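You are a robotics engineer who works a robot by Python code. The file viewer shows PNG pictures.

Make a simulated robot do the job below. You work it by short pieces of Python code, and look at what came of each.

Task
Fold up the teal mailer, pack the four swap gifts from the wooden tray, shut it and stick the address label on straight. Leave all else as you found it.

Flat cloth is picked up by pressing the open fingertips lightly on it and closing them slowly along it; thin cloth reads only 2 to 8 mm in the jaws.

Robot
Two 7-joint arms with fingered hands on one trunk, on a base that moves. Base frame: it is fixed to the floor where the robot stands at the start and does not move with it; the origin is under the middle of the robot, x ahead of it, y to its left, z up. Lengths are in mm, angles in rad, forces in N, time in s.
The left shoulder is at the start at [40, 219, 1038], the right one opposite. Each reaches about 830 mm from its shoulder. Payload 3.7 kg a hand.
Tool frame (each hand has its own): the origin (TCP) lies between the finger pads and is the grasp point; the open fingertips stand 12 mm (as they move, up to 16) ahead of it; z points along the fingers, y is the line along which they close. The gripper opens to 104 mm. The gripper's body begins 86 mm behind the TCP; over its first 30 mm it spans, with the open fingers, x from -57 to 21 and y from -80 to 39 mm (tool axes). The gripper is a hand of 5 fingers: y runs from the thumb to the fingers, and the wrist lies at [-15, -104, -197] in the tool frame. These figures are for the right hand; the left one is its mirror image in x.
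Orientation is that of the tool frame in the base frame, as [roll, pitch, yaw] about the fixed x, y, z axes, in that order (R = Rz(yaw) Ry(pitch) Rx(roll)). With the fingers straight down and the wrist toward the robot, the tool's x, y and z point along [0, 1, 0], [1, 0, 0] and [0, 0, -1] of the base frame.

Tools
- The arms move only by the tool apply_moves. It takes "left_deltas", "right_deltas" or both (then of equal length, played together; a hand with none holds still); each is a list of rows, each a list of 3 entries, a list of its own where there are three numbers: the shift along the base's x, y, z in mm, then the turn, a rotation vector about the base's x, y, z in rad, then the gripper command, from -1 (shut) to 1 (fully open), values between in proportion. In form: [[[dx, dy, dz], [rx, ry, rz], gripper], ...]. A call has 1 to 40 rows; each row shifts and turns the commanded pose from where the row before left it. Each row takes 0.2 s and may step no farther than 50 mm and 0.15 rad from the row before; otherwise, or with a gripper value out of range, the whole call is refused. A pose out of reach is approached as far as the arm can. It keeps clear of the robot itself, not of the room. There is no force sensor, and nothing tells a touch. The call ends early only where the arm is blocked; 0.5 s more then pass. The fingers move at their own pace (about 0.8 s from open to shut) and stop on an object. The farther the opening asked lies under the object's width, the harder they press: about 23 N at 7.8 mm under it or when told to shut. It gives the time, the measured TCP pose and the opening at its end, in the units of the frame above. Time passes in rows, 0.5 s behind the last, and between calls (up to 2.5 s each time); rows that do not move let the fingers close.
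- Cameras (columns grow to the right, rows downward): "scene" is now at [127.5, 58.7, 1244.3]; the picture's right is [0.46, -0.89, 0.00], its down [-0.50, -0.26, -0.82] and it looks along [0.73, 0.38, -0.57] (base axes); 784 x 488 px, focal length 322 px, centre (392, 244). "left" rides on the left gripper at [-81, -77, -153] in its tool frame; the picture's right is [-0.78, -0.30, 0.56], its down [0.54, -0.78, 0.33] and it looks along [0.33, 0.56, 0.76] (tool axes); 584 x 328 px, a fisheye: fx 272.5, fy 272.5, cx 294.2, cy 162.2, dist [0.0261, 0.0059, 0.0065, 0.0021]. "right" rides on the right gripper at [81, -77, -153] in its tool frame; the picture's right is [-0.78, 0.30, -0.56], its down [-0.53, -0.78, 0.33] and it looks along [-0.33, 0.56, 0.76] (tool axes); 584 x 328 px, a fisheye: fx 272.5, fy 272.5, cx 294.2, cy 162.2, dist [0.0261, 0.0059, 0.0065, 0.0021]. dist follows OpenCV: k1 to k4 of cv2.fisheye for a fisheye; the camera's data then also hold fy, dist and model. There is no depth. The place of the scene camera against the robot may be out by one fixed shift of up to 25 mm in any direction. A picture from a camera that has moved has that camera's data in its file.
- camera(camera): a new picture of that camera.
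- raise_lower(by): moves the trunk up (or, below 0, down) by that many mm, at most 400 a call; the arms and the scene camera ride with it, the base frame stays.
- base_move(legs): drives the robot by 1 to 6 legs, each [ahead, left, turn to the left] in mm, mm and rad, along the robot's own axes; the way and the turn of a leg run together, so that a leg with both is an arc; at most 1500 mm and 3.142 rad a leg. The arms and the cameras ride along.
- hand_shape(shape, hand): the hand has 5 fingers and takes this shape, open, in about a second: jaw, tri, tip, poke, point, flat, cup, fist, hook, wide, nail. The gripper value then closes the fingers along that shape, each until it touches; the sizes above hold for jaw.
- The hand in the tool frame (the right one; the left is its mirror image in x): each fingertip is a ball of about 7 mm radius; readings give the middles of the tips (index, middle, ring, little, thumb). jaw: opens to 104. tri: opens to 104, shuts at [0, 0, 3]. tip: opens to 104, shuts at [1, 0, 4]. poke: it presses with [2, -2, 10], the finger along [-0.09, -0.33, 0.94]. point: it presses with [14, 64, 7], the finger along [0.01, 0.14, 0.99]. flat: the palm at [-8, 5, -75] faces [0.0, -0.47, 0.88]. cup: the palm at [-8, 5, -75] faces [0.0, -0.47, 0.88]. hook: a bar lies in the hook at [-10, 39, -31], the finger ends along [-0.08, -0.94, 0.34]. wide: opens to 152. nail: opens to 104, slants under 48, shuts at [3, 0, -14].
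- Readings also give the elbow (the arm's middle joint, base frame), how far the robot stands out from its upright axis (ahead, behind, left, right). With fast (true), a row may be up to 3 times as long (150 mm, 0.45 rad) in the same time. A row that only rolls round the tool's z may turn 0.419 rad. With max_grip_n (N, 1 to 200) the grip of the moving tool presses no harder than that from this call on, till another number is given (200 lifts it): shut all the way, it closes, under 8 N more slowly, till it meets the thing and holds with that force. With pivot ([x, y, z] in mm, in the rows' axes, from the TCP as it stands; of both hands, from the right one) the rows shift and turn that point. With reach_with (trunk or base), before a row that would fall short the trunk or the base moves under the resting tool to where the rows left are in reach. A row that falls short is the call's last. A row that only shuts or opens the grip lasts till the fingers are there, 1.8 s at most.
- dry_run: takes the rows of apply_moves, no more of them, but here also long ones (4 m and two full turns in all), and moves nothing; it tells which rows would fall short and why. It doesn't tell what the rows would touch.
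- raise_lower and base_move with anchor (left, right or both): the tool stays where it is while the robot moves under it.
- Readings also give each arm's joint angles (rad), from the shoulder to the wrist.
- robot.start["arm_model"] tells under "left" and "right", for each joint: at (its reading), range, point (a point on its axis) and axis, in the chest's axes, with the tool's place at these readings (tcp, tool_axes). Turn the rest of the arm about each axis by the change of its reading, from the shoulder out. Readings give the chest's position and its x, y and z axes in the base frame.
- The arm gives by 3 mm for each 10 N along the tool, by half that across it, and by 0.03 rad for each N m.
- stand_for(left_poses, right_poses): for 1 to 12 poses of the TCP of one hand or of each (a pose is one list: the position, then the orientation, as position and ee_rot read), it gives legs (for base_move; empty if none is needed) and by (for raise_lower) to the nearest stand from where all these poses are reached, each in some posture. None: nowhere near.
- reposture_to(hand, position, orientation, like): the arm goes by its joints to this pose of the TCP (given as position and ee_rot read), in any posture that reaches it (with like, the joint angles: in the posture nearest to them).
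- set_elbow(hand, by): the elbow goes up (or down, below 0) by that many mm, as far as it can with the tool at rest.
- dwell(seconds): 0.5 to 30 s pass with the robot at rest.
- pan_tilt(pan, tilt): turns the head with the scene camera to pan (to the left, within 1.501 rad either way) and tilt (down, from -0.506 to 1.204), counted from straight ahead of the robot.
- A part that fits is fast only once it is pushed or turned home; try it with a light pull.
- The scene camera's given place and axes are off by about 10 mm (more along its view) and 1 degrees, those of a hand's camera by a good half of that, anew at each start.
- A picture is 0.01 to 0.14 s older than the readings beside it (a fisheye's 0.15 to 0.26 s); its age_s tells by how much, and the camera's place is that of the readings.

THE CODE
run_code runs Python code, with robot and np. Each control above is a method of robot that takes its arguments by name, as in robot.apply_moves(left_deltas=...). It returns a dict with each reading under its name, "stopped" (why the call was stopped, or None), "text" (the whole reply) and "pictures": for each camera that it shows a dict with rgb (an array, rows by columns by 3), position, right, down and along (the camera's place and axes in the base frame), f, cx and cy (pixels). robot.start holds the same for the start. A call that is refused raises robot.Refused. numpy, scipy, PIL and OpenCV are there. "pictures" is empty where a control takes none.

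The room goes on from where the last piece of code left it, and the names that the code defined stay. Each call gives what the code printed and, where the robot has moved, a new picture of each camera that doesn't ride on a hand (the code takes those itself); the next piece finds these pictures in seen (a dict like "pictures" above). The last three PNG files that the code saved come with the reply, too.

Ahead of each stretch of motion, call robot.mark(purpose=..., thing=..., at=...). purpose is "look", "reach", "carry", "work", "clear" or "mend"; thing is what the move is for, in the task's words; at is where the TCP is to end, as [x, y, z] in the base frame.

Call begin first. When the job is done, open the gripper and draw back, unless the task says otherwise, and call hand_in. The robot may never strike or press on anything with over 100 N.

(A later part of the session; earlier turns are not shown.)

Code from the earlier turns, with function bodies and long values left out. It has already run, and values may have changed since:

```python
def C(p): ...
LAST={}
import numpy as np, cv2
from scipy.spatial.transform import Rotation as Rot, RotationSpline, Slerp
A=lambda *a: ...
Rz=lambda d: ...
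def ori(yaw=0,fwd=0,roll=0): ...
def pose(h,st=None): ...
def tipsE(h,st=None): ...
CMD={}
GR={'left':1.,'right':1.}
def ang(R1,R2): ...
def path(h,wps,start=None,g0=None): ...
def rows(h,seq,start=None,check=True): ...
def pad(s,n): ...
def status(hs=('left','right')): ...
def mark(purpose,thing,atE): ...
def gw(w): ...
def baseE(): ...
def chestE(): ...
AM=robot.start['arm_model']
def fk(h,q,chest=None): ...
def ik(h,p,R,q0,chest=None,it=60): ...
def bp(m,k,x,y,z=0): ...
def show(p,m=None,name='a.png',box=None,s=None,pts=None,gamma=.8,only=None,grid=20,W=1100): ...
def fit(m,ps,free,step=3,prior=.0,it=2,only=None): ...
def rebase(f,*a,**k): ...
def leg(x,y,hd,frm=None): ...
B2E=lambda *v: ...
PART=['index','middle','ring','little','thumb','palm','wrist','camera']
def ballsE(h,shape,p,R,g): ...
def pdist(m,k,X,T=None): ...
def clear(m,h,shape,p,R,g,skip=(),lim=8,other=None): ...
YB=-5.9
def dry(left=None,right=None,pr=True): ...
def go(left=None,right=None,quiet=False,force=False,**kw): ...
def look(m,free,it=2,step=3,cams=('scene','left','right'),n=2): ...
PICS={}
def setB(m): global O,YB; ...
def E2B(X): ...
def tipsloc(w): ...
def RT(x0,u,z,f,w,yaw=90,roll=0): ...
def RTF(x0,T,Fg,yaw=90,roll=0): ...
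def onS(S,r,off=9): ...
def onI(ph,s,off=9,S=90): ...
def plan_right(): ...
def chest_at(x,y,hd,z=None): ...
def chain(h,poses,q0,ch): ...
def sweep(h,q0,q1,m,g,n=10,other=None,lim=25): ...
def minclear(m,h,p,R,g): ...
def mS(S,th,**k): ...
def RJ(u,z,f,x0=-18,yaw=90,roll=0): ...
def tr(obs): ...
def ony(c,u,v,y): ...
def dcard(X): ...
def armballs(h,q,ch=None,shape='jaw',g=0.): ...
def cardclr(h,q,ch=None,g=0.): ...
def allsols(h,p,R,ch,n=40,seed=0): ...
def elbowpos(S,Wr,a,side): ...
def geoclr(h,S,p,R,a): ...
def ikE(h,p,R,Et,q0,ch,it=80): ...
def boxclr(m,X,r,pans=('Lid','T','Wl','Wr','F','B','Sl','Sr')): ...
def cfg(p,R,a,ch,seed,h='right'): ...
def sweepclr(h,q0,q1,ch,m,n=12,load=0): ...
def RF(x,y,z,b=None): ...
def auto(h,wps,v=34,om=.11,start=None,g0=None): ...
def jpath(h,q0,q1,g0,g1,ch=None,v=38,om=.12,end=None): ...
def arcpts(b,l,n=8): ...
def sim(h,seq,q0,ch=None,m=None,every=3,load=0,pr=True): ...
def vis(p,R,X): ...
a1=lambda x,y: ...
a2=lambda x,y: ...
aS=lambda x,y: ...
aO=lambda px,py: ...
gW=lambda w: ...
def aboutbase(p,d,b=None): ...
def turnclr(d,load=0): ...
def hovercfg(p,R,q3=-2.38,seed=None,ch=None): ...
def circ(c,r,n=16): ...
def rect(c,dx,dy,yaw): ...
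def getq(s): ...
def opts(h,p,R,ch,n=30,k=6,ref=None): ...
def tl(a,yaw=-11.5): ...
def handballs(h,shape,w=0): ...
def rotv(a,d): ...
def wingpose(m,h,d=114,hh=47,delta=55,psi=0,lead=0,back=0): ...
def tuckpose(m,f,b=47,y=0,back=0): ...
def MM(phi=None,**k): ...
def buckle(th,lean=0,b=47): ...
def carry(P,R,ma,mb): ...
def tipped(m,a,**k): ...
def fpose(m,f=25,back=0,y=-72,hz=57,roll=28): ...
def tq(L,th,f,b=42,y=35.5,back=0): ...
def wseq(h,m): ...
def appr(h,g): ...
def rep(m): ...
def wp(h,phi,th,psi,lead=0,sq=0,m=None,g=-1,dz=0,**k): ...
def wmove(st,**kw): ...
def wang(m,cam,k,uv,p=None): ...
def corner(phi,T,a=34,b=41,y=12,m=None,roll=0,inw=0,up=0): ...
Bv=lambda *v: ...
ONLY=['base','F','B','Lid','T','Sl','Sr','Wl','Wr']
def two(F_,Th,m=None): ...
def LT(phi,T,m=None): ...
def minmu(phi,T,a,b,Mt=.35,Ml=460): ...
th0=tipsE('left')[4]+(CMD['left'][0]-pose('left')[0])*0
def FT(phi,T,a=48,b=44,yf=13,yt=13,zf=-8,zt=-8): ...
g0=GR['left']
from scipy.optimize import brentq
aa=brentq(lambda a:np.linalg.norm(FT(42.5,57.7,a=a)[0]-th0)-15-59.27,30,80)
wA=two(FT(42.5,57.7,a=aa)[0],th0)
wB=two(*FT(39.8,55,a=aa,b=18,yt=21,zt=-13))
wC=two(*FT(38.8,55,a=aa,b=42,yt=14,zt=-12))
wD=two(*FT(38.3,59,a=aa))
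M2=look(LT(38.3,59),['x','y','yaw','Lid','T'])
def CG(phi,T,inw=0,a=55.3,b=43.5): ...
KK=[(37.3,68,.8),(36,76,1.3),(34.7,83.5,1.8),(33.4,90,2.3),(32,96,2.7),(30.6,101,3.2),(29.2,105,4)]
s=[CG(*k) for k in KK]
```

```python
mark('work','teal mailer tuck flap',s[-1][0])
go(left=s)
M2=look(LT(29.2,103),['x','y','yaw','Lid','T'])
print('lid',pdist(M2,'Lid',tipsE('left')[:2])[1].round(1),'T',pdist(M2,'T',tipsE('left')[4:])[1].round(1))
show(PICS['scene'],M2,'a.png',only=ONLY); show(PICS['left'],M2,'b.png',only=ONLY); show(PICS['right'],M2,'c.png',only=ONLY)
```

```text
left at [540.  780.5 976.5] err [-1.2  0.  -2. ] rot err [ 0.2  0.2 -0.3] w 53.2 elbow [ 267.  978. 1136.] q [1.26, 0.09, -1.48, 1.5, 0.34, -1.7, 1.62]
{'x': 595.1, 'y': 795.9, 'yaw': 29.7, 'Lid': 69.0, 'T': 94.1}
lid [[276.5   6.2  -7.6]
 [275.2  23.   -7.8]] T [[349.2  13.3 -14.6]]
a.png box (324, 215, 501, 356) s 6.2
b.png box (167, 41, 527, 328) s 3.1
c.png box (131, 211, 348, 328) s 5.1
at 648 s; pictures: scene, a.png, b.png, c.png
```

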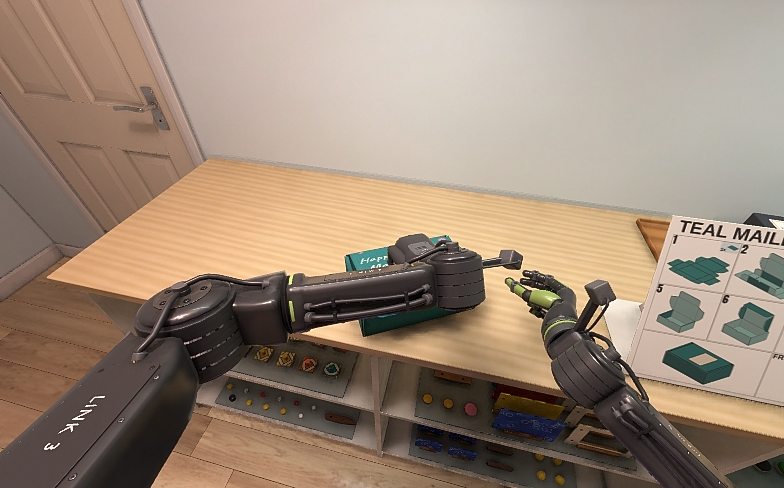

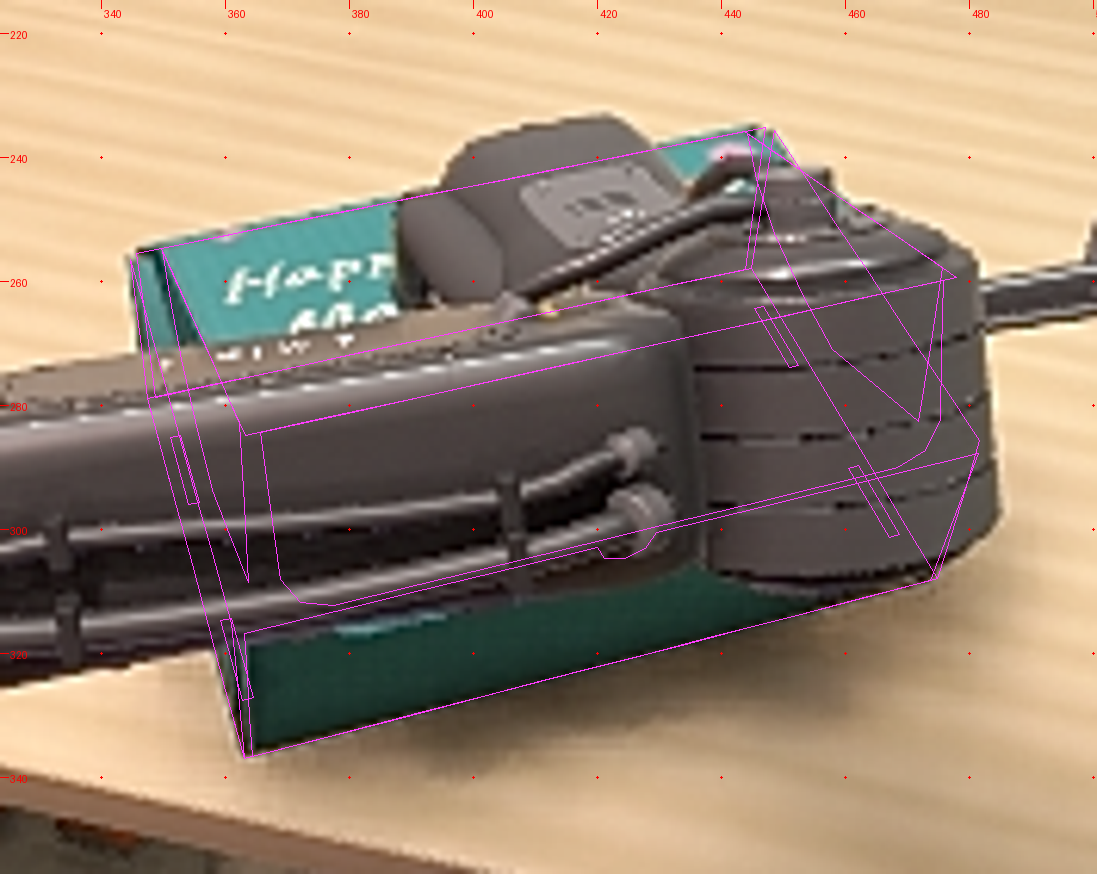

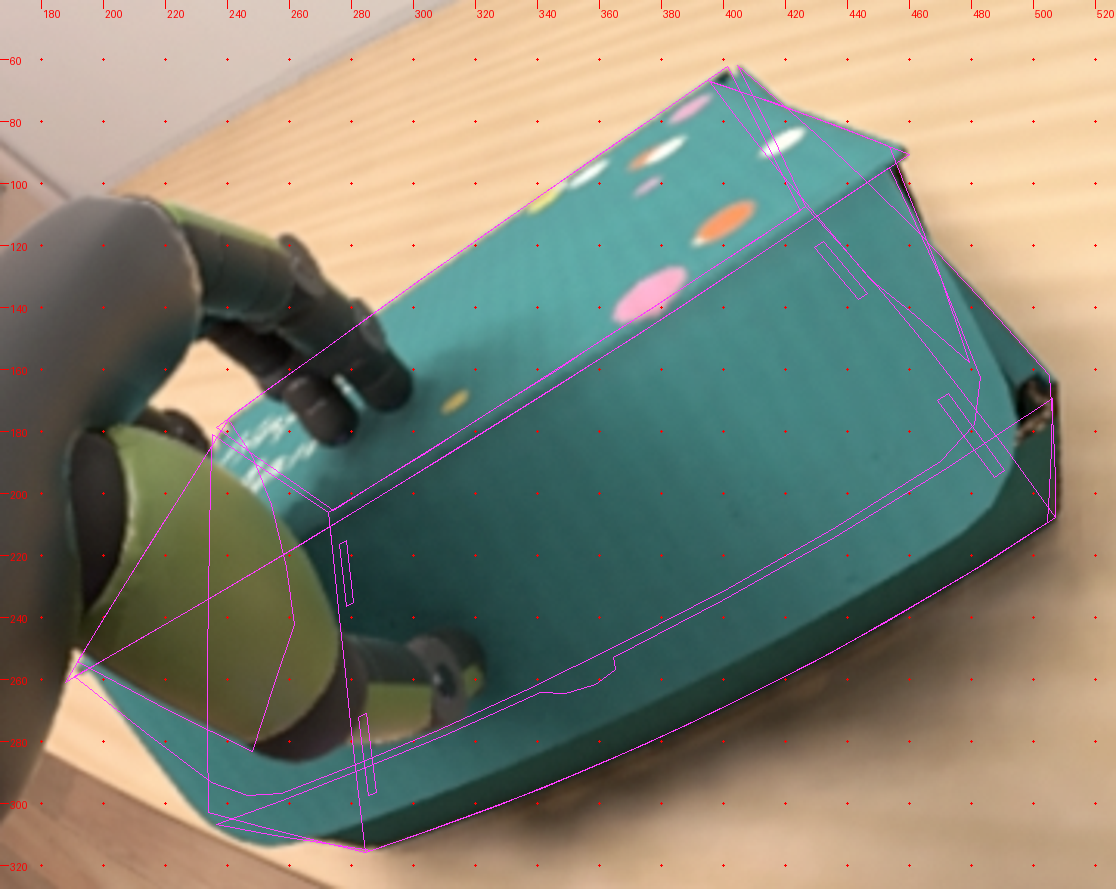

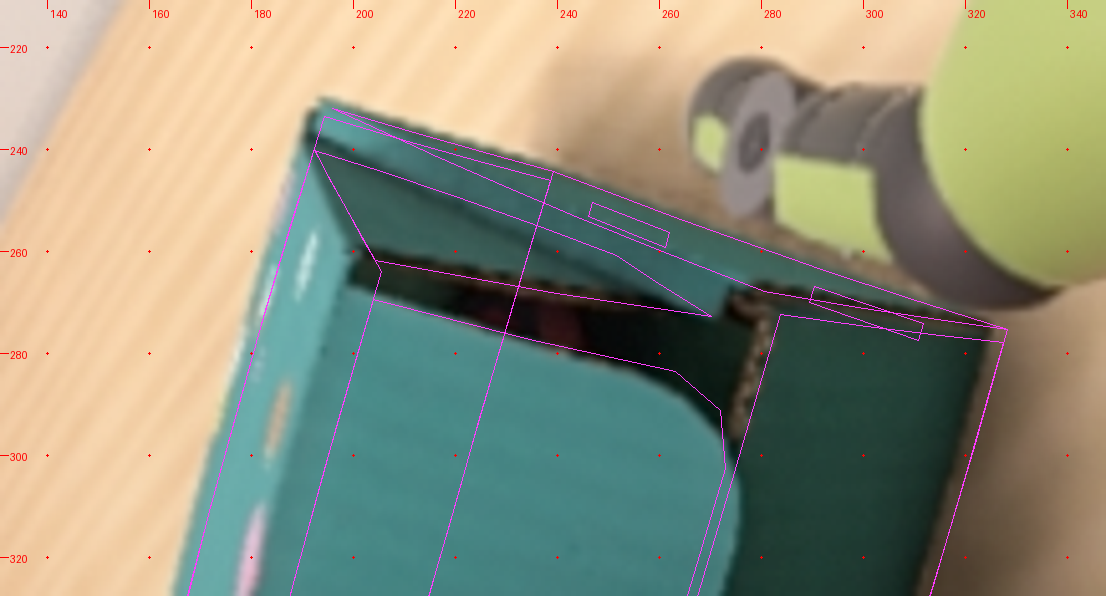

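```python
look(M2,None)
ps=[PICS[c] for c in('scene','left','right')]
M3=fit(dict(M2,T=86,Lid=68),ps,['x','y','yaw','Lid','T'],step=1.5,it=2)
for T in(82,85,88):
    print(T,E2B(bp(dict(M3,T=T),'T',382,0,-1)).round(1),pdist(dict(M3,T=T),'T',tipsE('left')[4:])[1].round(1))
M3=dict(M3,T=85); setB(M3)
print('tip',E2B(bp(M3,'T',382,0,-1)).round(1),'wall top',E2B(bp(M3,'F',-156.5,20,0)).round(1))
show(PICS['left'],M3,'b.png',only=['F','Lid','T']); show(PICS['right'],M3,'c.png',only=['F','Lid','T'])
print(chestE(), fk('right',A(LAST['right_joint angles']))[2].round(0))
```

```text
{'x': 595.0, 'y': 795.9, 'yaw': 29.7, 'Lid': 68.9, 'T': 86.2}
82 [-82.8   0.3  81.8] [[352.   13.2  -7.2]]
85 [-79.8   0.3  80.1] [[351.5  13.2  -9.1]]
88 [-76.8   0.2  78.5] [[350.9  13.2 -10.9]]
tip [-94.6  -0.   80.1] wall top [-86.1  20.   74.9]
b.png box (167, 46, 526, 328) s 3.1
c.png box (130, 219, 347, 328) s 5.1
(array([ -17.8,  681.3, 1230.3]), array([[ 1. , -0.2,  0. ],
       [ 0.2,  1. , -0. ],
       [-0. ,  0. ,  1. ]])) [[  54.  541. 1230.]
 [  68.  474. 1230.]
 [  97.  422. 1156.]
 [ 182.  313.  980.]
 [ 250.  379.  989.]
 [ 370.  530. 1039.]
 [ 421.  534. 1019.]]
at 648 s; pictures: b.png, c.png
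```

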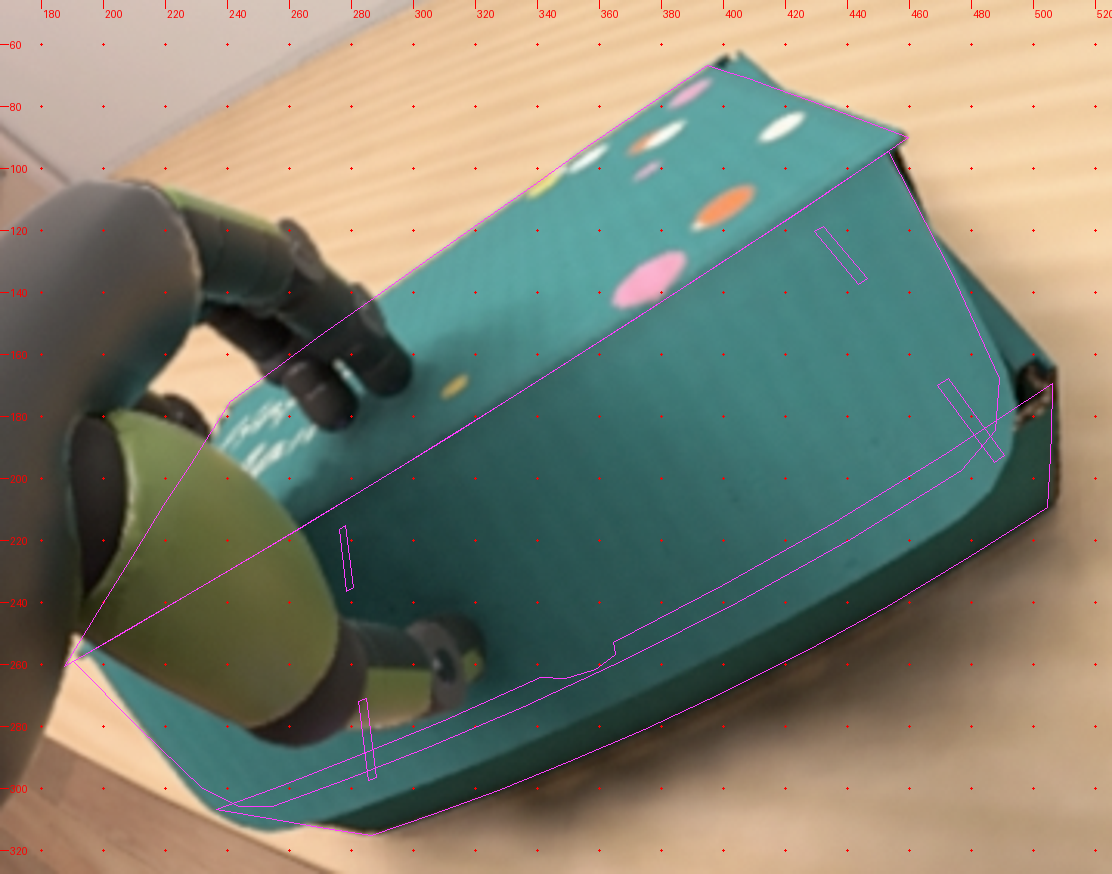

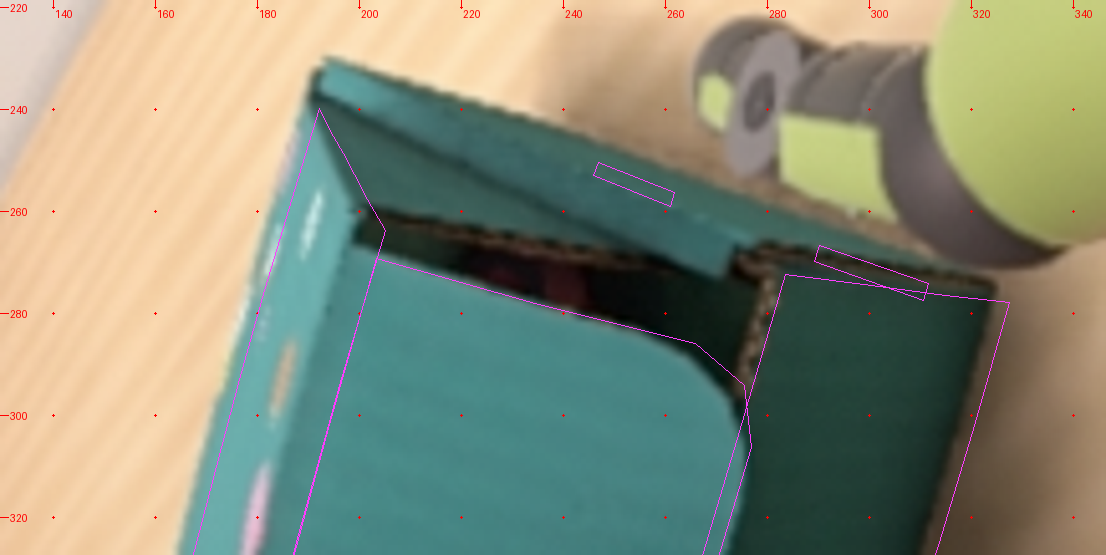

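```python
M=dict(M3,T=80,Lid=68.3); setB(M)
def armsclr(qL,qR,ch,gL=0,gR=-1):
    X,r=armballs('left',qL,ch,g=gL); Y,r2=armballs('right',qR,ch,g=gR)
    D=np.linalg.norm(X[4:,None]-Y[4:],axis=-1)-r[4:,None]-r2[4:]; return D.min()
def backstop(yr,f,roll=0,y=-5,z=54,m=None,gap=0):
    m=m or M; R=ori(YB+yr,f,roll)
    def d(x):
        X,r,pt=ballsE('right','tri',B2E(x,y,z),R,-1); return min((pdist(m,k,X)[0]-r).min() for k in('B','Lid','Wr','Sr'))-gap
    x=140
    while x>85 and d(x)>0: x-=1
    return B2E(x,y,z),R,x
qL0=A(LAST['left_joint angles']); qR0=A(LAST['right_joint angles']); pL,RL=CMD['left']
lo,hi=np.array(AM['right']['range']).T; loL,hiL=np.array(AM['left']['range']).T
BS={(yr,f):backstop(yr,f) for yr in(20,40,60,75) for f in(0,15,30)}
print({k:v[2] for k,v in BS.items()})
for b in[(-17,685,12),(60,660,20),(100,640,25),(140,620,25),(140,660,35),(170,640,35),(170,680,45),(170,600,20)]:
    ch=chest_at(*b,1230); qL=qL0.copy(); b0=baseE()
    for t in(.25,.5,.75,1): qL,eL=ik('left',pL,RL,qL,chest_at(*(b0+(A(b)-b0)*t),1230))
    o=[]
    for k,(p,R,x) in BS.items():
        q,e=ik('right',p,R,A(1.2,.5,-.3,1.0,-.3,-.9,1.5),ch,it=100)
        if e<.01: o.append((round(armsclr(qL,q,ch)),round(cardclr('right',q,ch)),k,round(np.minimum(q-lo,hi-q).min(),2),q.round(2).tolist()))
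    o.sort(key=lambda a:-min(a[0],a[1],80)-50*min(a[3],.4))
    print(b,'left',qL.round(2).tolist(),'e %.2f'%eL)
    for a in o[:3]: print('    ',a)
```

```text
{(20, 0): 121, (20, 15): 132, (20, 30): 140, (40, 0): 116, (40, 15): 125, (40, 30): 140, (60, 0): 109, (60, 15): 114, (60, 30): 129, (75, 0): 102, (75, 15): 105, (75, 30): 114}
(-17, 685, 12) left [1.26, 0.08, -1.48, 1.5, 0.34, -1.71, 1.63] e 0.00
(60, 660, 20) left [1.24, 0.08, -1.53, 1.75, 0.32, -1.81, 1.67] e 0.00
     (9, 155, (40, 30), np.float64(0.42), [1.42, 0.3, -2.15, 0.85, 0.68, 0.36, 1.05])
     (-6, 140, (40, 15), np.float64(0.73), [1.2, 0.33, -1.36, 0.89, 1.7, -0.58, -0.59])
     (10, 205, (60, 15), np.float64(0.02), [1.49, 0.09, -2.55, 0.47, 0.4, 0.86, 1.49])
(100, 640, 25) left [1.23, 0.09, -1.56, 1.87, 0.31, -1.84, 1.68] e 0.00
     (63, 112, (60, 30), np.float64(0.47), [1.41, 0.41, -2.09, 0.86, 0.32, 0.64, 1.2])
     (48, 140, (75, 30), np.float64(0.43), [1.31, 0.27, -1.96, 0.46, 0.06, 1.09, 1.27])
     (62, 176, (75, 15), np.float64(0.02), [1.58, 0.2, -2.55, 0.71, 0.4, 0.91, 1.31])
(140, 620, 25) left [1.22, 0.19, -1.59, 2.05, 0.31, -1.92, 1.73] e 0.00
     (98, 81, (75, 30), np.float64(0.58), [1.36, 0.37, -1.99, 0.82, 0.08, 0.85, 1.26])
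     (63, 70, (60, 30), np.float64(0.48), [1.43, 0.44, -2.08, 1.07, 0.39, 0.47, 1.11])
     (70, 156, (75, 15), np.float64(0.02), [1.66, 0.21, -2.55, 0.95, 0.45, 0.74, 1.26])
(140, 660, 35) left [1.21, -0.09, -1.62, 1.87, 0.3, -1.86, 1.68] e 0.00
     (98, 56, (75, 30), np.float64(0.69), [1.33, 0.81, -1.87, 1.19, -0.03, 0.73, 1.25])
     (63, 52, (60, 30), np.float64(0.59), [1.38, 0.86, -1.97, 1.38, 0.29, 0.38, 1.07])
     (71, 157, (75, 15), np.float64(0.02), [1.76, 0.61, -2.54, 1.31, 0.37, 0.59, 1.16])
(170, 640, 35) left [1.21, -0.0, -1.63, 2.02, 0.3, -1.91, 1.71] e 0.00
     (45, 43, (75, 0), np.float64(0.96), [1.05, 0.67, -1.14, 1.42, 1.53, -1.05, -0.65])
     (98, 36, (75, 30), np.float64(0.66), [1.35, 0.8, -1.91, 1.31, 0.01, 0.6, 1.23])
     (63, 31, (60, 30), np.float64(0.6), [1.38, 0.84, -1.96, 1.48, 0.4, 0.27, 0.96])
(170, 680, 45) left [1.19, -0.26, -1.67, 1.86, 0.29, -1.86, 1.66] e 0.00
     (45, 37, (75, 0), np.float64(0.83), [0.77, 1.03, -0.89, 1.69, 1.54, -1.02, -0.61])
     (92, 24, (75, 30), np.float64(0.98), [1.03, 1.2, -1.53, 1.53, -0.23, 0.59, 1.32])
     (23, 48, (20, 0), np.float64(0.57), [0.49, 0.85, -0.59, 1.94, 0.62, -1.27, 0.62])
(170, 600, 20) left [1.26, 0.35, -1.66, 2.24, 0.36, -1.99, 1.87] e 0.00
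     (98, 68, (75, 30), np.float64(0.54), [1.37, 0.21, -2.03, 0.8, 0.11, 0.8, 1.26])
     (63, 59, (60, 30), np.float64(0.46), [1.44, 0.28, -2.11, 1.06, 0.45, 0.43, 1.09])
     (70, 147, (75, 15), np.float64(0.02), [1.65, 0.04, -2.55, 0.93, 0.48, 0.71, 1.29])
at 648 s; pictures: none, as the robot has not moved
```

```python
def backstopL(yr,f,roll=0,y=0,z=54,m=None,gap=0,g=-1):
    m=m or M; R=ori(YB+yr,f,roll)
    def d(x):
        X,r,pt=ballsE('left','tri',B2E(x,y,z),R,g); return min((pdist(m,k,X)[0]-r).min() for k in('B','Lid','Wl','Sl'))-gap
    x=150
    while x>60 and d(x)>0: x-=1
    return B2E(x,y,z),R,x
m45=LT(45,57)
BL={(yr,f):backstopL(yr,f,m=m45,z=58) for yr in(0,-20,-40,-60,-75) for f in(-20,-10,0,10,20)}
print({k:v[2] for k,v in BL.items()})
def CGR(phi,T,inw=0,a=45,b=45,y=-5):
    p,R,g=two(*FT(phi,T,a=a,b=b,yf=y,yt=y)); return p,R,gw((g+1)*52-inw)
sR=auto('right',[(B2E(-110,-110,215),ori(YB+5,20,-35),gw(60)),CGR(44,57),CGR(29,102),CGR(19,102)])
for b in[(-17,685,12),(30,695,12),(70,703,12),(110,712,12)]:
  for cz in(1230,):
    ch=chest_at(*b,cz); qR=qR0.copy(); b0=baseE()
    for t in(.25,.5,.75,1): qR,eR=ik('right',*CMD['right'],qR,chest_at(*(b0+(A(b)-b0)*t),cz))
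    QR=[]
    for p,R,g in sR: qR,e=ik('right',p,R,qR,ch); QR.append(qR)
    o=[]
    for k,(p,R,x) in BL.items():
        q,e=ik('left',p,R,A(1.4,0.05,-1.1,.7,.9,-1.3,.6),ch,it=100)
        if e<.01: o.append((round(min(armsclr(q,qq,ch,gL=-1,gR=0) for qq in QR[-10::3])),k,x,float(round(np.minimum(q-loL,hiL-q).min(),2)),q.round(2).tolist()))
    o.sort(key=lambda a:-min(a[0],50)-60*min(a[3],.4))
    print(b,cz,'right',QR[-8].round(2).tolist(),QR[-1].round(2).tolist(),'e %.2f'%e)
    for a in o[:5]: print('    ',a)
```

```text
{(0, -20): 112, (0, -10): 117, (0, 0): 120, (0, 10): 136, (0, 20): 150, (-20, -20): 111, (-20, -10): 116, (-20, 0): 119, (-20, 10): 127, (-20, 20): 150, (-40, -20): 107, (-40, -10): 112, (-40, 0): 114, (-40, 10): 134, (-40, 20): 150, (-60, -20): 103, (-60, -10): 106, (-60, 0): 108, (-60, 10): 124, (-60, 20): 150, (-75, -20): 99, (-75, -10): 101, (-75, 0): 102, (-75, 10): 108, (-75, 20): 134}
(-17, 685, 12) 1230 right [1.24, 0.25, -1.0, 1.33, 0.84, -1.52, 0.55] [0.73, 0.52, -1.04, 1.85, -0.04, -0.93, 1.0] e 0.19
     (-16, (-40, 20), 150, 0.1, [1.25, -0.15, -1.0, 0.13, 1.24, -0.35, -0.38])
     (-28, (-20, 10), 127, 0.21, [1.28, -0.19, -1.22, 0.25, 0.64, -0.66, 0.65])
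     (-31, (-20, 20), 150, 0.25, [1.23, -0.15, -1.27, 0.32, 0.39, -0.52, 0.91])
(30, 695, 12) 1230 right [1.13, 0.28, -0.92, 1.57, 0.77, -1.66, 0.64] [0.61, 0.55, -1.01, 2.02, -0.11, -1.03, 0.99] e 0.00
     (43, (-75, 10), 108, 0.47, [1.17, 0.07, -0.95, 0.56, 1.46, -0.89, -0.86])
     (66, (-75, 20), 134, 0.24, [1.19, 0.01, -0.79, 0.28, 1.69, -0.84, -1.27])
     (34, (-60, 20), 150, 0.53, [1.12, 0.13, -1.0, 0.63, 1.46, -0.57, -0.66])
     (14, (-60, 10), 124, 0.52, [1.15, 0.12, -1.05, 0.71, 1.23, -0.74, -0.38])
     (19, (-75, 0), 102, 0.28, [1.28, -0.07, -0.96, 0.31, 1.36, -0.99, -0.85])
(70, 703, 12) 1230 right [1.02, 0.28, -0.84, 1.75, 0.7, -1.79, 0.68] [0.48, 0.55, -0.96, 2.16, -0.18, -1.1, 0.95] e 0.00
     (66, (-75, 20), 134, 0.65, [1.04, 0.25, -0.97, 0.86, 1.59, -0.74, -0.87])
     (43, (-75, 10), 108, 0.65, [1.08, 0.25, -1.05, 0.97, 1.37, -0.86, -0.57])
     (34, (-60, 20), 150, 0.71, [1.06, 0.31, -1.15, 1.01, 1.26, -0.53, -0.27])
     (19, (-75, 0), 102, 0.57, [1.15, 0.16, -1.07, 0.87, 1.27, -1.01, -0.49])
     (14, (-60, 10), 124, 0.68, [1.09, 0.28, -1.13, 1.06, 1.1, -0.76, -0.1])
(110, 712, 12) 1230 right [0.94, 0.27, -0.79, 1.92, 0.66, -1.91, 0.72] [0.36, 0.54, -0.94, 2.28, -0.26, -1.16, 0.91] e 0.00
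     (66, (-75, 20), 134, 0.8, [0.99, 0.39, -1.07, 1.16, 1.5, -0.66, -0.63])
     (43, (-75, 10), 108, 0.77, [1.03, 0.37, -1.11, 1.24, 1.28, -0.83, -0.36])
     (34, (-60, 20), 150, 0.82, [1.02, 0.42, -1.19, 1.27, 1.04, -0.54, 0.02])
     (22, (-20, -20), 111, 0.45, [1.22, 0.05, -1.18, 0.89, 0.87, -1.39, 0.73])
     (18, (-75, 0), 102, 0.69, [1.09, 0.29, -1.12, 1.17, 1.21, -1.02, -0.29])
at 648 s; pictures: none, as the robot has not moved
```

```python
def backstopL(yr,f,roll=0,y=0,z=58,m=None,gap=0,g=gw(50)):
    m=m or M; R=ori(YB+yr,f,roll)
    def d(x):
        X,r,pt=ballsE('left','tri',B2E(x,y,z),R,g); return min((pdist(m,k,X)[0]-r).min() for k in('B','Lid','Wl','Sl'))-gap
    x=150
    while x>60 and d(x)>0: x-=.5
    return B2E(x,y,z),R,g
for yr in(-85,-90,-95):
  for f in(5,12):
    w=backstopL(yr,f,m=LT(33,57)); X,r,pt=ballsE('left','tri',*w); d=np.minimum(pdist(LT(33,57),'B',X)[0],pdist(LT(33,57),'Lid',X)[0])-r
    print(yr,f,E2B(w[0]).round(0),{PART[k]:round(float(d[pt==k].min()),1) for k in(0,4,5,7)},clear(LT(48,57),'left','tri',*w,lim=20))
bN=(75,704.5,12); chN=chest_at(*bN,1230); b0=baseE(); print(b0,leg(*bN))
qL=qL0.copy(); qR=qR0.copy()
for t in(.25,.5,.75,1):
    c_=chest_at(*(b0+(A(bN)-b0)*t),1230); qL,eL=ik('left',*CMD['left'],qL,c_); qR,eR=ik('right',*CMD['right'],qR,c_)
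print(qL.round(2).tolist(),qR.round(2).tolist(),armsclr(qL,qR,chN),cardclr('right',qR,chN))
print(pdist(M,'Lid',tipsE('left')[:2])[1].round(1),pdist(M,'T',tipsE('left')[4:])[1].round(1))
```

```text
-85 5 [99. -0. 58.] {'index': 0.7, 'thumb': -0.3, 'palm': 45.8, 'camera': 39.8} ['B-thumb -0', 'Lid-thumb 0', 'T-camera 8', 'Wl-camera 19']
-85 12 [100.  -0.  58.] {'index': 1.4, 'thumb': -0.1, 'palm': 46.4, 'camera': 29.5} ['B-thumb -0', 'Lid-camera -5', 'T-camera 7', 'Wl-camera 1']
-90 5 [102.  -0.  58.] {'index': -0.5, 'thumb': 6.2, 'palm': 46.6, 'camera': 45.3} ['B-index -0', 'Lid-index -0', 'T-camera 18', 'Wl-camera 20']
-90 12 [102.  -0.  58.] {'index': -0.3, 'thumb': 5.8, 'palm': 47.2, 'camera': 35.2} ['B-index -0', 'Lid-index 0', 'T-camera 17', 'Wl-camera 5']
-95 5 [106.  -0.  58.] {'index': -0.1, 'thumb': 14.3, 'palm': 48.3, 'camera': 51.9} ['B-index -0', 'Lid-index 0']
-95 12 [105.  -0.  58.] {'index': -0.5, 'thumb': 13.2, 'palm': 48.8, 'camera': 42.1} ['B-index -0', 'Lid-index -0', 'Wl-camera 13']
[-16.6 684.7  12. ] [93.67867983491675, 0.28454702038791135, -0.0005604897606803105]
[1.23, 0.1, -1.55, 1.83, 0.34, -1.98, 1.8] [-0.08, 0.75, -0.45, 2.31, -0.38, -1.08, 2.7] 62.39949832473863 135.98043218092707
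[[276.5   6.2  -6.2]
 [275.2  23.   -6.4]] [[353.9  13.2  -5.3]]
at 648 s; pictures: none, as the robot has not moved
```

```python
W=[two(*FT(26,66,a=40,b=35,yf=14.5,zf=-7,zt=-8)),two(*FT(33,56,a=40,b=33,yf=14.5,zf=-7,zt=-13)),two(*FT(46,56,a=40,b=33,yf=14.5,zf=-8,zt=-16))]
print([round((w[2]+1)*52,1) for w in W],[E2B(w[0]).round(0) for w in W])
gU=gw(64)
pU,RU=B2E(-22,14,238),ori(YB-20,0)
s=path('left',[(W[0][0],W[0][1],gw(59),2),(W[1][0],W[1][1],gU,2),(W[2][0],W[2][1],gU,3),(pU,RU,gU,4)])
for k,x in enumerate(s): print(k,E2B(x[0]).round(0),clear(LT(*[(25,73),(26,66),(29,58),(33,56),(37,56),(41,56),(46,56),(50,56),(52,56),(52,56),(52,56)][k]),'left','tri',*x,lim=25))
print([(round(float(np.linalg.norm(r[0]))),round(float(np.linalg.norm(r[1])),2)) for r in rows('left',s,check=False)])
sim('left',s,qL0,chestE()); dry(left=s)
```

```text
[56.2, 59.4, 61.4] [array([-56.,  14., 135.]), array([-48.,  14., 157.]), array([-26.,  14., 187.])]
0 [-56.  14. 129.] ['Lid-middle -2', 'T-thumb -1']
1 [-56.  14. 135.] ['Lid-middle -2', 'T-thumb 1']
2 [-53.  14. 145.] ['Lid-middle -2', 'T-thumb 2']
3 [-48.  14. 157.] ['Lid-middle -2', 'T-thumb 6']
4 [-41.  14. 167.] ['Lid-middle -1', 'T-thumb 7']
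5 [-32.  14. 177.] ['Lid-middle 1', 'T-thumb 7']
6 [-26.  14. 187.] ['Lid-middle -1', 'T-thumb 8']
7 [-25.  14. 198.] ['Lid-index 3', 'T-thumb 7']
8 [-23.  14. 211.] ['Lid-index 10', 'T-thumb 10']
9 [-22.  14. 224.] ['Lid-index 21', 'T-thumb 18']
10 [-22.  14. 238.] []
[(3, 0.1), (6, 0.1), (10, 0.14), (13, 0.14), (12, 0.08), (13, 0.08), (12, 0.08), (12, 0.14), (12, 0.14), (13, 0.14), (14, 0.14)]
2 [542. 781. 997.] elb [ 275.  974. 1155.] q [1.31, 0.08, -1.29, 1.33, 0.67, -1.68, 1.42] m 0.32 j6 card 310@98 box 999 
5 [ 561.  792. 1029.] elb [ 288.  944. 1192.] q [1.42, -0.02, -1.14, 0.9, 0.92, -1.69, 1.12] m 0.32 j6 card 335@98 box 999 
8 [ 568.  797. 1063.] elb [ 285.  968. 1200.] q [1.45, 0.05, -1.15, 1.07, 0.89, -1.64, 1.02] m 0.37 j6 card 348@98 box 999 
10 [ 569.  797. 1090.] elb [ 275. 1002. 1199.] q [1.45, 0.16, -1.18, 1.34, 0.8, -1.55, 0.99] m 0.46 j6 card 364@98 box 999 
worst card 297 box 999
dry: ['every row is in reach']
at 648 s; pictures: scene
```

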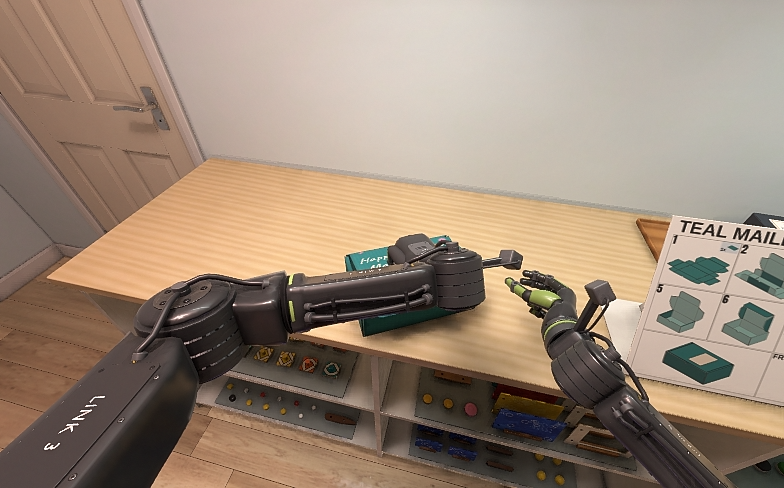

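```python
mark('mend','teal mailer lid: let go to add a backstop',s[-1][0])
go(left=s[:7]); sRest=s[7:]
M2=look(LT(42,58),['x','y','yaw','Lid','T'])
print('phi',180-M2['B']-M2['Lid'],'lid',pdist(M2,'Lid',tipsE('left')[:2])[1].round(1),'T',pdist(M2,'T',tipsE('left')[4:])[1].round(1))
show(PICS['scene'],M2,'a.png',only=ONLY); show(PICS['left'],None,'b.png'); show(PICS['right'],M2,'c.png',only=ONLY)
```

```text
left at [ 564.9  793.3 1037.7] err [-0.5 -1.5 -1.1] rot err [ 0.2  0.2 -0.3] w 65.7 elbow [ 289.  928. 1218.] q [1.5, -0.08, -1.21, 0.7, 1.07, -1.66, 1.03]
{'x': 593.4, 'y': 796.5, 'yaw': 29.4, 'Lid': 52.9, 'T': 53.9}
phi 38.9 lid [[272.5   3.7 -20.9]
 [273.9  21.8 -20.7]] T [[332.3  11.2 -28.7]]
a.png box (324, 215, 504, 357) s 6.1
b.png box (0, 0, 584, 328) s 1.9
c.png box (82, 212, 348, 328) s 4.1
at 650 s; pictures: scene, a.png, b.png, c.png
```

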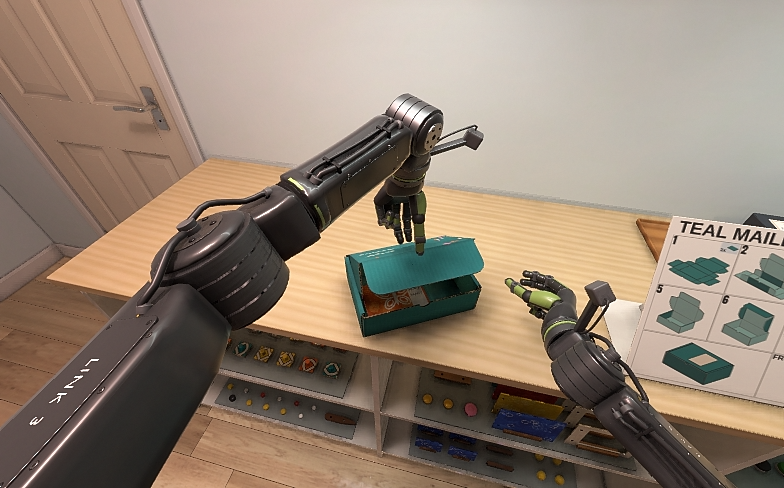

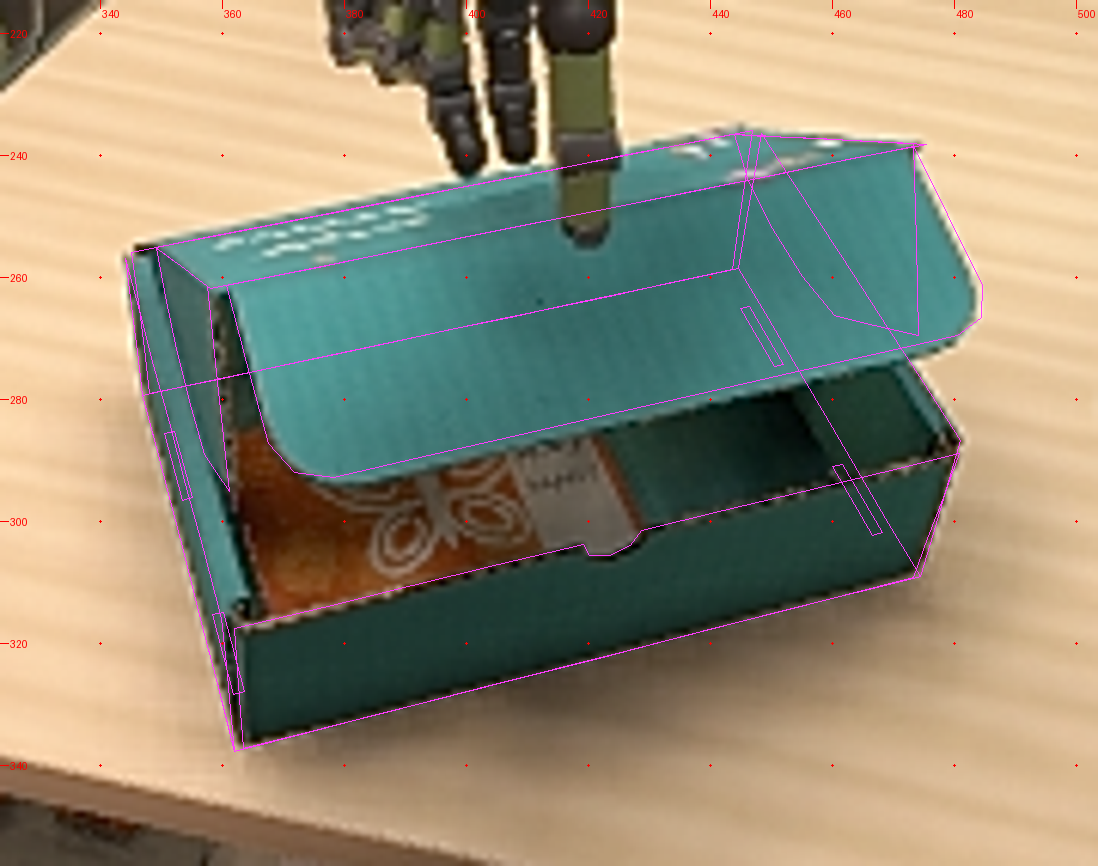

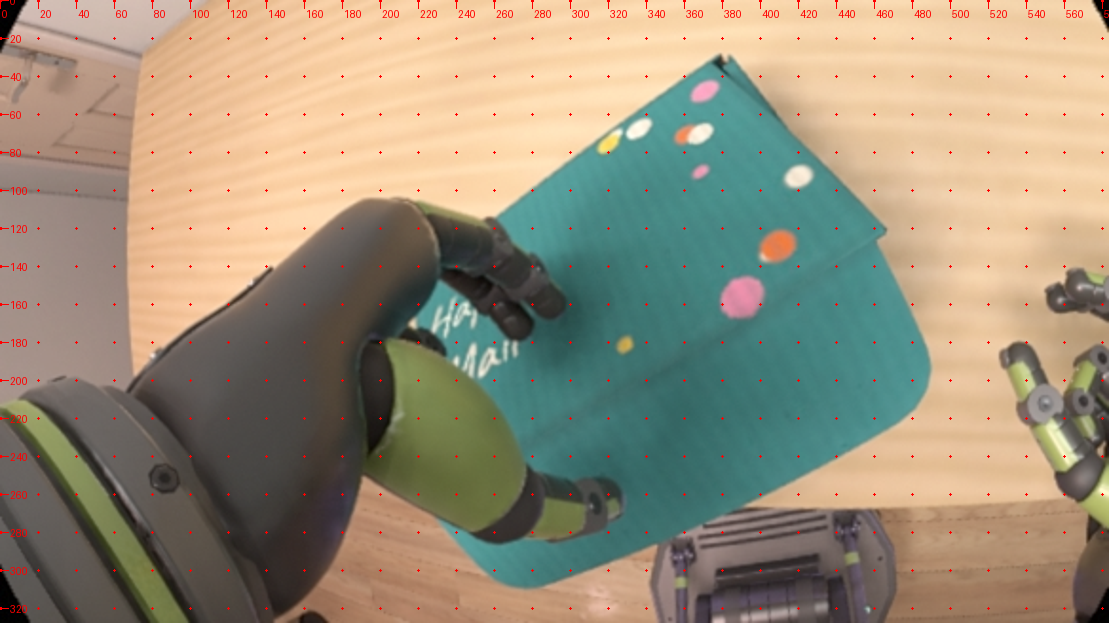

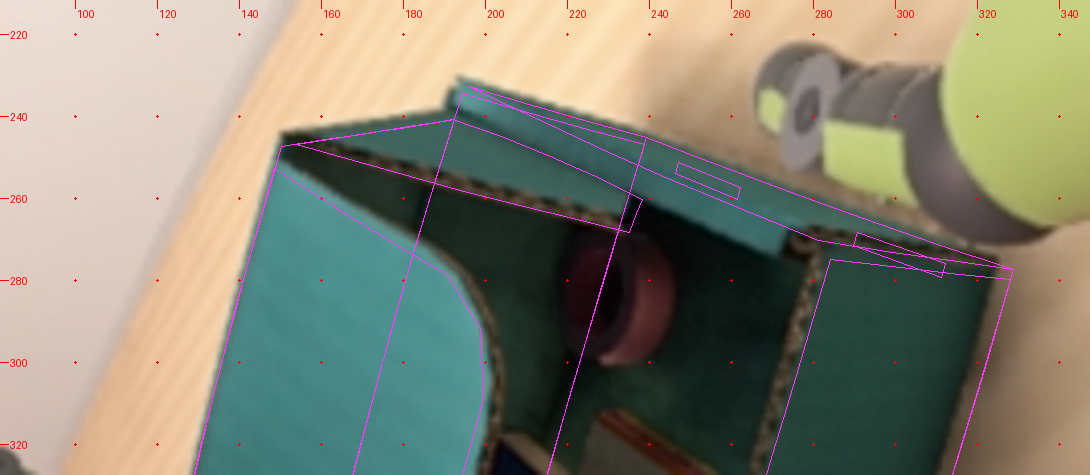

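```python
M=dict(M2,T=56); setB(M); m40=LT(40,56)
def CGR(phi,T,inw=0,a=30,b=44,y=0,up=0):
    p,R,g=two(*FT(phi,T,a=a,b=b,yf=y,yt=y)); return p-R[:,2]*up,R,gw((g+1)*52-inw)
wB=backstopL(-87,5,m=LT(33,57),gap=2); print(E2B(wB[0]))
wH=CGR(39,56,up=16); print(E2B(wH[0]),(wH[2]+1)*52,np.degrees(np.arcsin((Rz(-YB)@wH[1])[0,2])))
pr,Rr=CMD['right']; print('turn right',np.degrees(ang(Rr,wH[1])))
Rmid=Slerp([0,1],Rot.from_matrix([Rr,wH[1]]))(.45).as_matrix()
s1L=auto('left',[(B2E(-22,14,212),ori(YB-15,-3),GR['left']),(B2E(10,25,212),ori(YB-40,2),gw(56))],om=.125)
s1R=auto('right',[(B2E(-125,-165,165),Rmid,gw(45))],om=.125)
print(len(s1L),len(s1R))
qL=A(LAST['left_joint angles']); qR=A(LAST['right_joint angles']); ch=chestE()
def both(sL,sR,qL,qR,ch,m,lim=25,shL='tri',shR='tri',ev=1):
    n=max(len(sL),len(sR)); sL=pad(sL,n); sR=pad(sR,n)
    for k in range(n):
        qL,eL=ik('left',*sL[k][:2],qL,ch); qR,eR=ik('right',*sR[k][:2],qR,ch)
        if k%ev==0 or k==n-1: print(k,E2B(sL[k][0]).round(0),E2B(sR[k][0]).round(0),'arms %.0f card %.0f'%(armsclr(qL,qR,ch,sL[k][2],sR[k][2]),cardclr('right',qR,ch)),'mg %.2f %.2f'%(np.minimum(qL-loL,hiL-qL).min(),np.minimum(qR-lo,hi-qR).min()),'ERR' if max(eL,eR)>.01 else '',clear(m,'left',shL,*sL[k],lim=lim),clear(m,'right',shR,*sR[k],lim=lim))
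    return qL,qR
qL,qR=both(s1L,s1R,qL,qR,ch,m40)
dB=Rz(12)@A(85,0,0); bN=(baseE()[0]+dB[0],baseE()[1]+dB[1],12); chN=chest_at(*bN,1230)
stL=(s1L[-1][0]+dB,s1L[-1][1]); stR=(s1R[-1][0]+dB,s1R[-1][1])
s2L=auto('left',[(B2E(112,3,150),ori(YB-80,5),wB[2]),(B2E(108,0,85),wB[1],wB[2]),(wB[0],wB[1],wB[2],2)],start=stL,g0=gw(56),om=.125)
s2R=auto('right',[(B2E(-70,-50,205),Slerp([0,1],Rot.from_matrix([Rr,wH[1]]))(.9).as_matrix(),wH[2]),(wH[0],wH[1],wH[2],3)],start=stR,g0=gw(45),om=.1)
qL,qR=both(s2L,s2R,qL,qR,chN,m40); print(qL.round(2).tolist(),qR.round(2).tolist())
```

```text
[102.  -0.  58.]
[-46.1   0.  186.3] 58.14556076361501 -5.844650034002952
turn right 114.56237394637905
8 8
0 [-25.  12. 196.] [-118. -175.  127.] arms 177 card 132 mg 0.36 0.48  ['Lid-index 23'] []
1 [-24.  13. 204.] [-119. -173.  132.] arms 164 card 128 mg 0.39 0.47  [] []
2 [-23.  13. 210.] [-120. -172.  138.] arms 144 card 126 mg 0.43 0.46  [] []
3 [-22.  14. 212.] [-121. -171.  143.] arms 124 card 125 mg 0.48 0.46  [] []
4 [-18.  15. 212.] [-122. -169.  149.] arms 120 card 125 mg 0.55 0.46  [] []
5 [-11.  18. 212.] [-123. -168.  154.] arms 122 card 125 mg 0.63 0.46  ['Lid-thumb 23', 'T-thumb 23'] []
6 [ -1.  21. 212.] [-124. -166.  160.] arms 128 card 127 mg 0.67 0.47  ['Lid-thumb 22', 'T-thumb 22'] []
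7 [ 10.  25. 212.] [-125. -165.  165.] arms 138 card 130 mg 0.70 0.49  [] []
0 [ 98.   1. 210.] [ -54. -175.  176.] arms 141 card 147 mg 0.70 0.43  [] []
1 [103.   2. 204.] [ -63. -160.  185.] arms 145 card 161 mg 0.70 0.40  [] ['T-thumb 25']
2 [107.   3. 194.] [ -69. -144.  192.] arms 148 card 178 mg 0.70 0.38  [] ['T-thumb 20']
3 [110.   3. 181.] [ -74. -128.  197.] arms 152 card 181 mg 0.69 0.36  [] ['Lid-index 21', 'T-thumb 22']
4 [112.   3. 167.] [ -77. -111.  201.] arms 157 card 180 mg 0.67 0.36  [] ['Lid-index 16', 'T-index 17', 'Wr-index 24']
5 [112.   3. 150.] [-78. -95. 203.] arms 155 card 173 mg 0.64 0.38  [] ['Lid-middle 14', 'T-middle 13', 'Wr-middle 22']
6 [111.   2. 118.] [-77. -80. 204.] arms 145 card 163 mg 0.60 0.40  [] ['Lid-middle 14', 'T-middle 13']
7 [108.  -0.  85.] [-75. -65. 205.] arms 132 card 154 mg 0.56 0.44  ['B-index 10', 'Lid-index 10'] ['Lid-middle 13', 'T-middle 13']
8 [105.  -0.  68.] [-70. -50. 205.] arms 111 card 147 mg 0.55 0.47  ['B-index 5', 'Lid-index 6'] ['Lid-middle 12', 'T-middle 12']
9 [102.  -0.  58.] [-63. -35. 202.] arms 92 card 142 mg 0.55 0.45  ['B-index 2', 'Lid-index 2'] ['Lid-middle 11', 'T-middle 11']
10 [102.  -0.  58.] [-55. -18. 195.] arms 70 card 141 mg 0.55 0.43  ['B-index 2', 'Lid-index 2'] ['Lid-middle 10', 'T-middle 13']
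11 [102.  -0.  58.] [-46.   0. 186.] arms 48 card 143 mg 0.55 0.42  ['B-index 2', 'Lid-index 2'] ['Lid-middle 9', 'T-thumb 12']
[1.19, 0.15, -1.11, 0.72, 1.58, -1.01, -0.9] [1.3, 0.45, -1.18, 1.85, 0.94, -1.58, 0.95]
at 650 s; pictures: none, as the robot has not moved
```

```python
mark('reach','teal mailer: back wall and lid corner',wB[0])
go(left=s1L,right=s1R,quiet=True)
rebase(robot.base_move,legs=[[85,0,0]])
print(baseE()); status()
M2=look(m40,['x','y','yaw','Lid','T'])
print('phi',180-M2['B']-M2['Lid'])
show(PICS['scene'],M2,'a.png',only=ONLY); show(PICS['left'],M2,'b.png',only=ONLY); show(PICS['right'],M2,'c.png',only=ONLY)
```

```text
None [ 64.  697.9  12.3] 1227.7
[ 64.  697.9  12.3]
left at [ 670.5  841.4 1063.3] err [0. 0. 0.] rot err [0. 0. 0.] w 56.6 elbow [ 334. 1064. 1209.] q [1.48, 0.3, -1.32, 1.3, 1.04, -1.19, 0.62]
right at [ 646.4  609.9 1017.6] err [0. 0. 0.] rot err [0. 0. 0.] w 44.5 elbow [ 326.  263. 1104.] q [0.74, 1.03, -0.82, 2.03, 0.58, -0.95, 1.71]
{'x': 595.5, 'y': 798.1, 'yaw': 29.4, 'Lid': 53.9, 'T': 52.9}
phi 37.9
a.png box (318, 239, 515, 396) s 5.6
b.png box (295, 98, 584, 328) s 3.8
c.png box (0, 164, 289, 328) s 3.8
at 653 s; pictures: scene, a.png, b.png, c.png
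```

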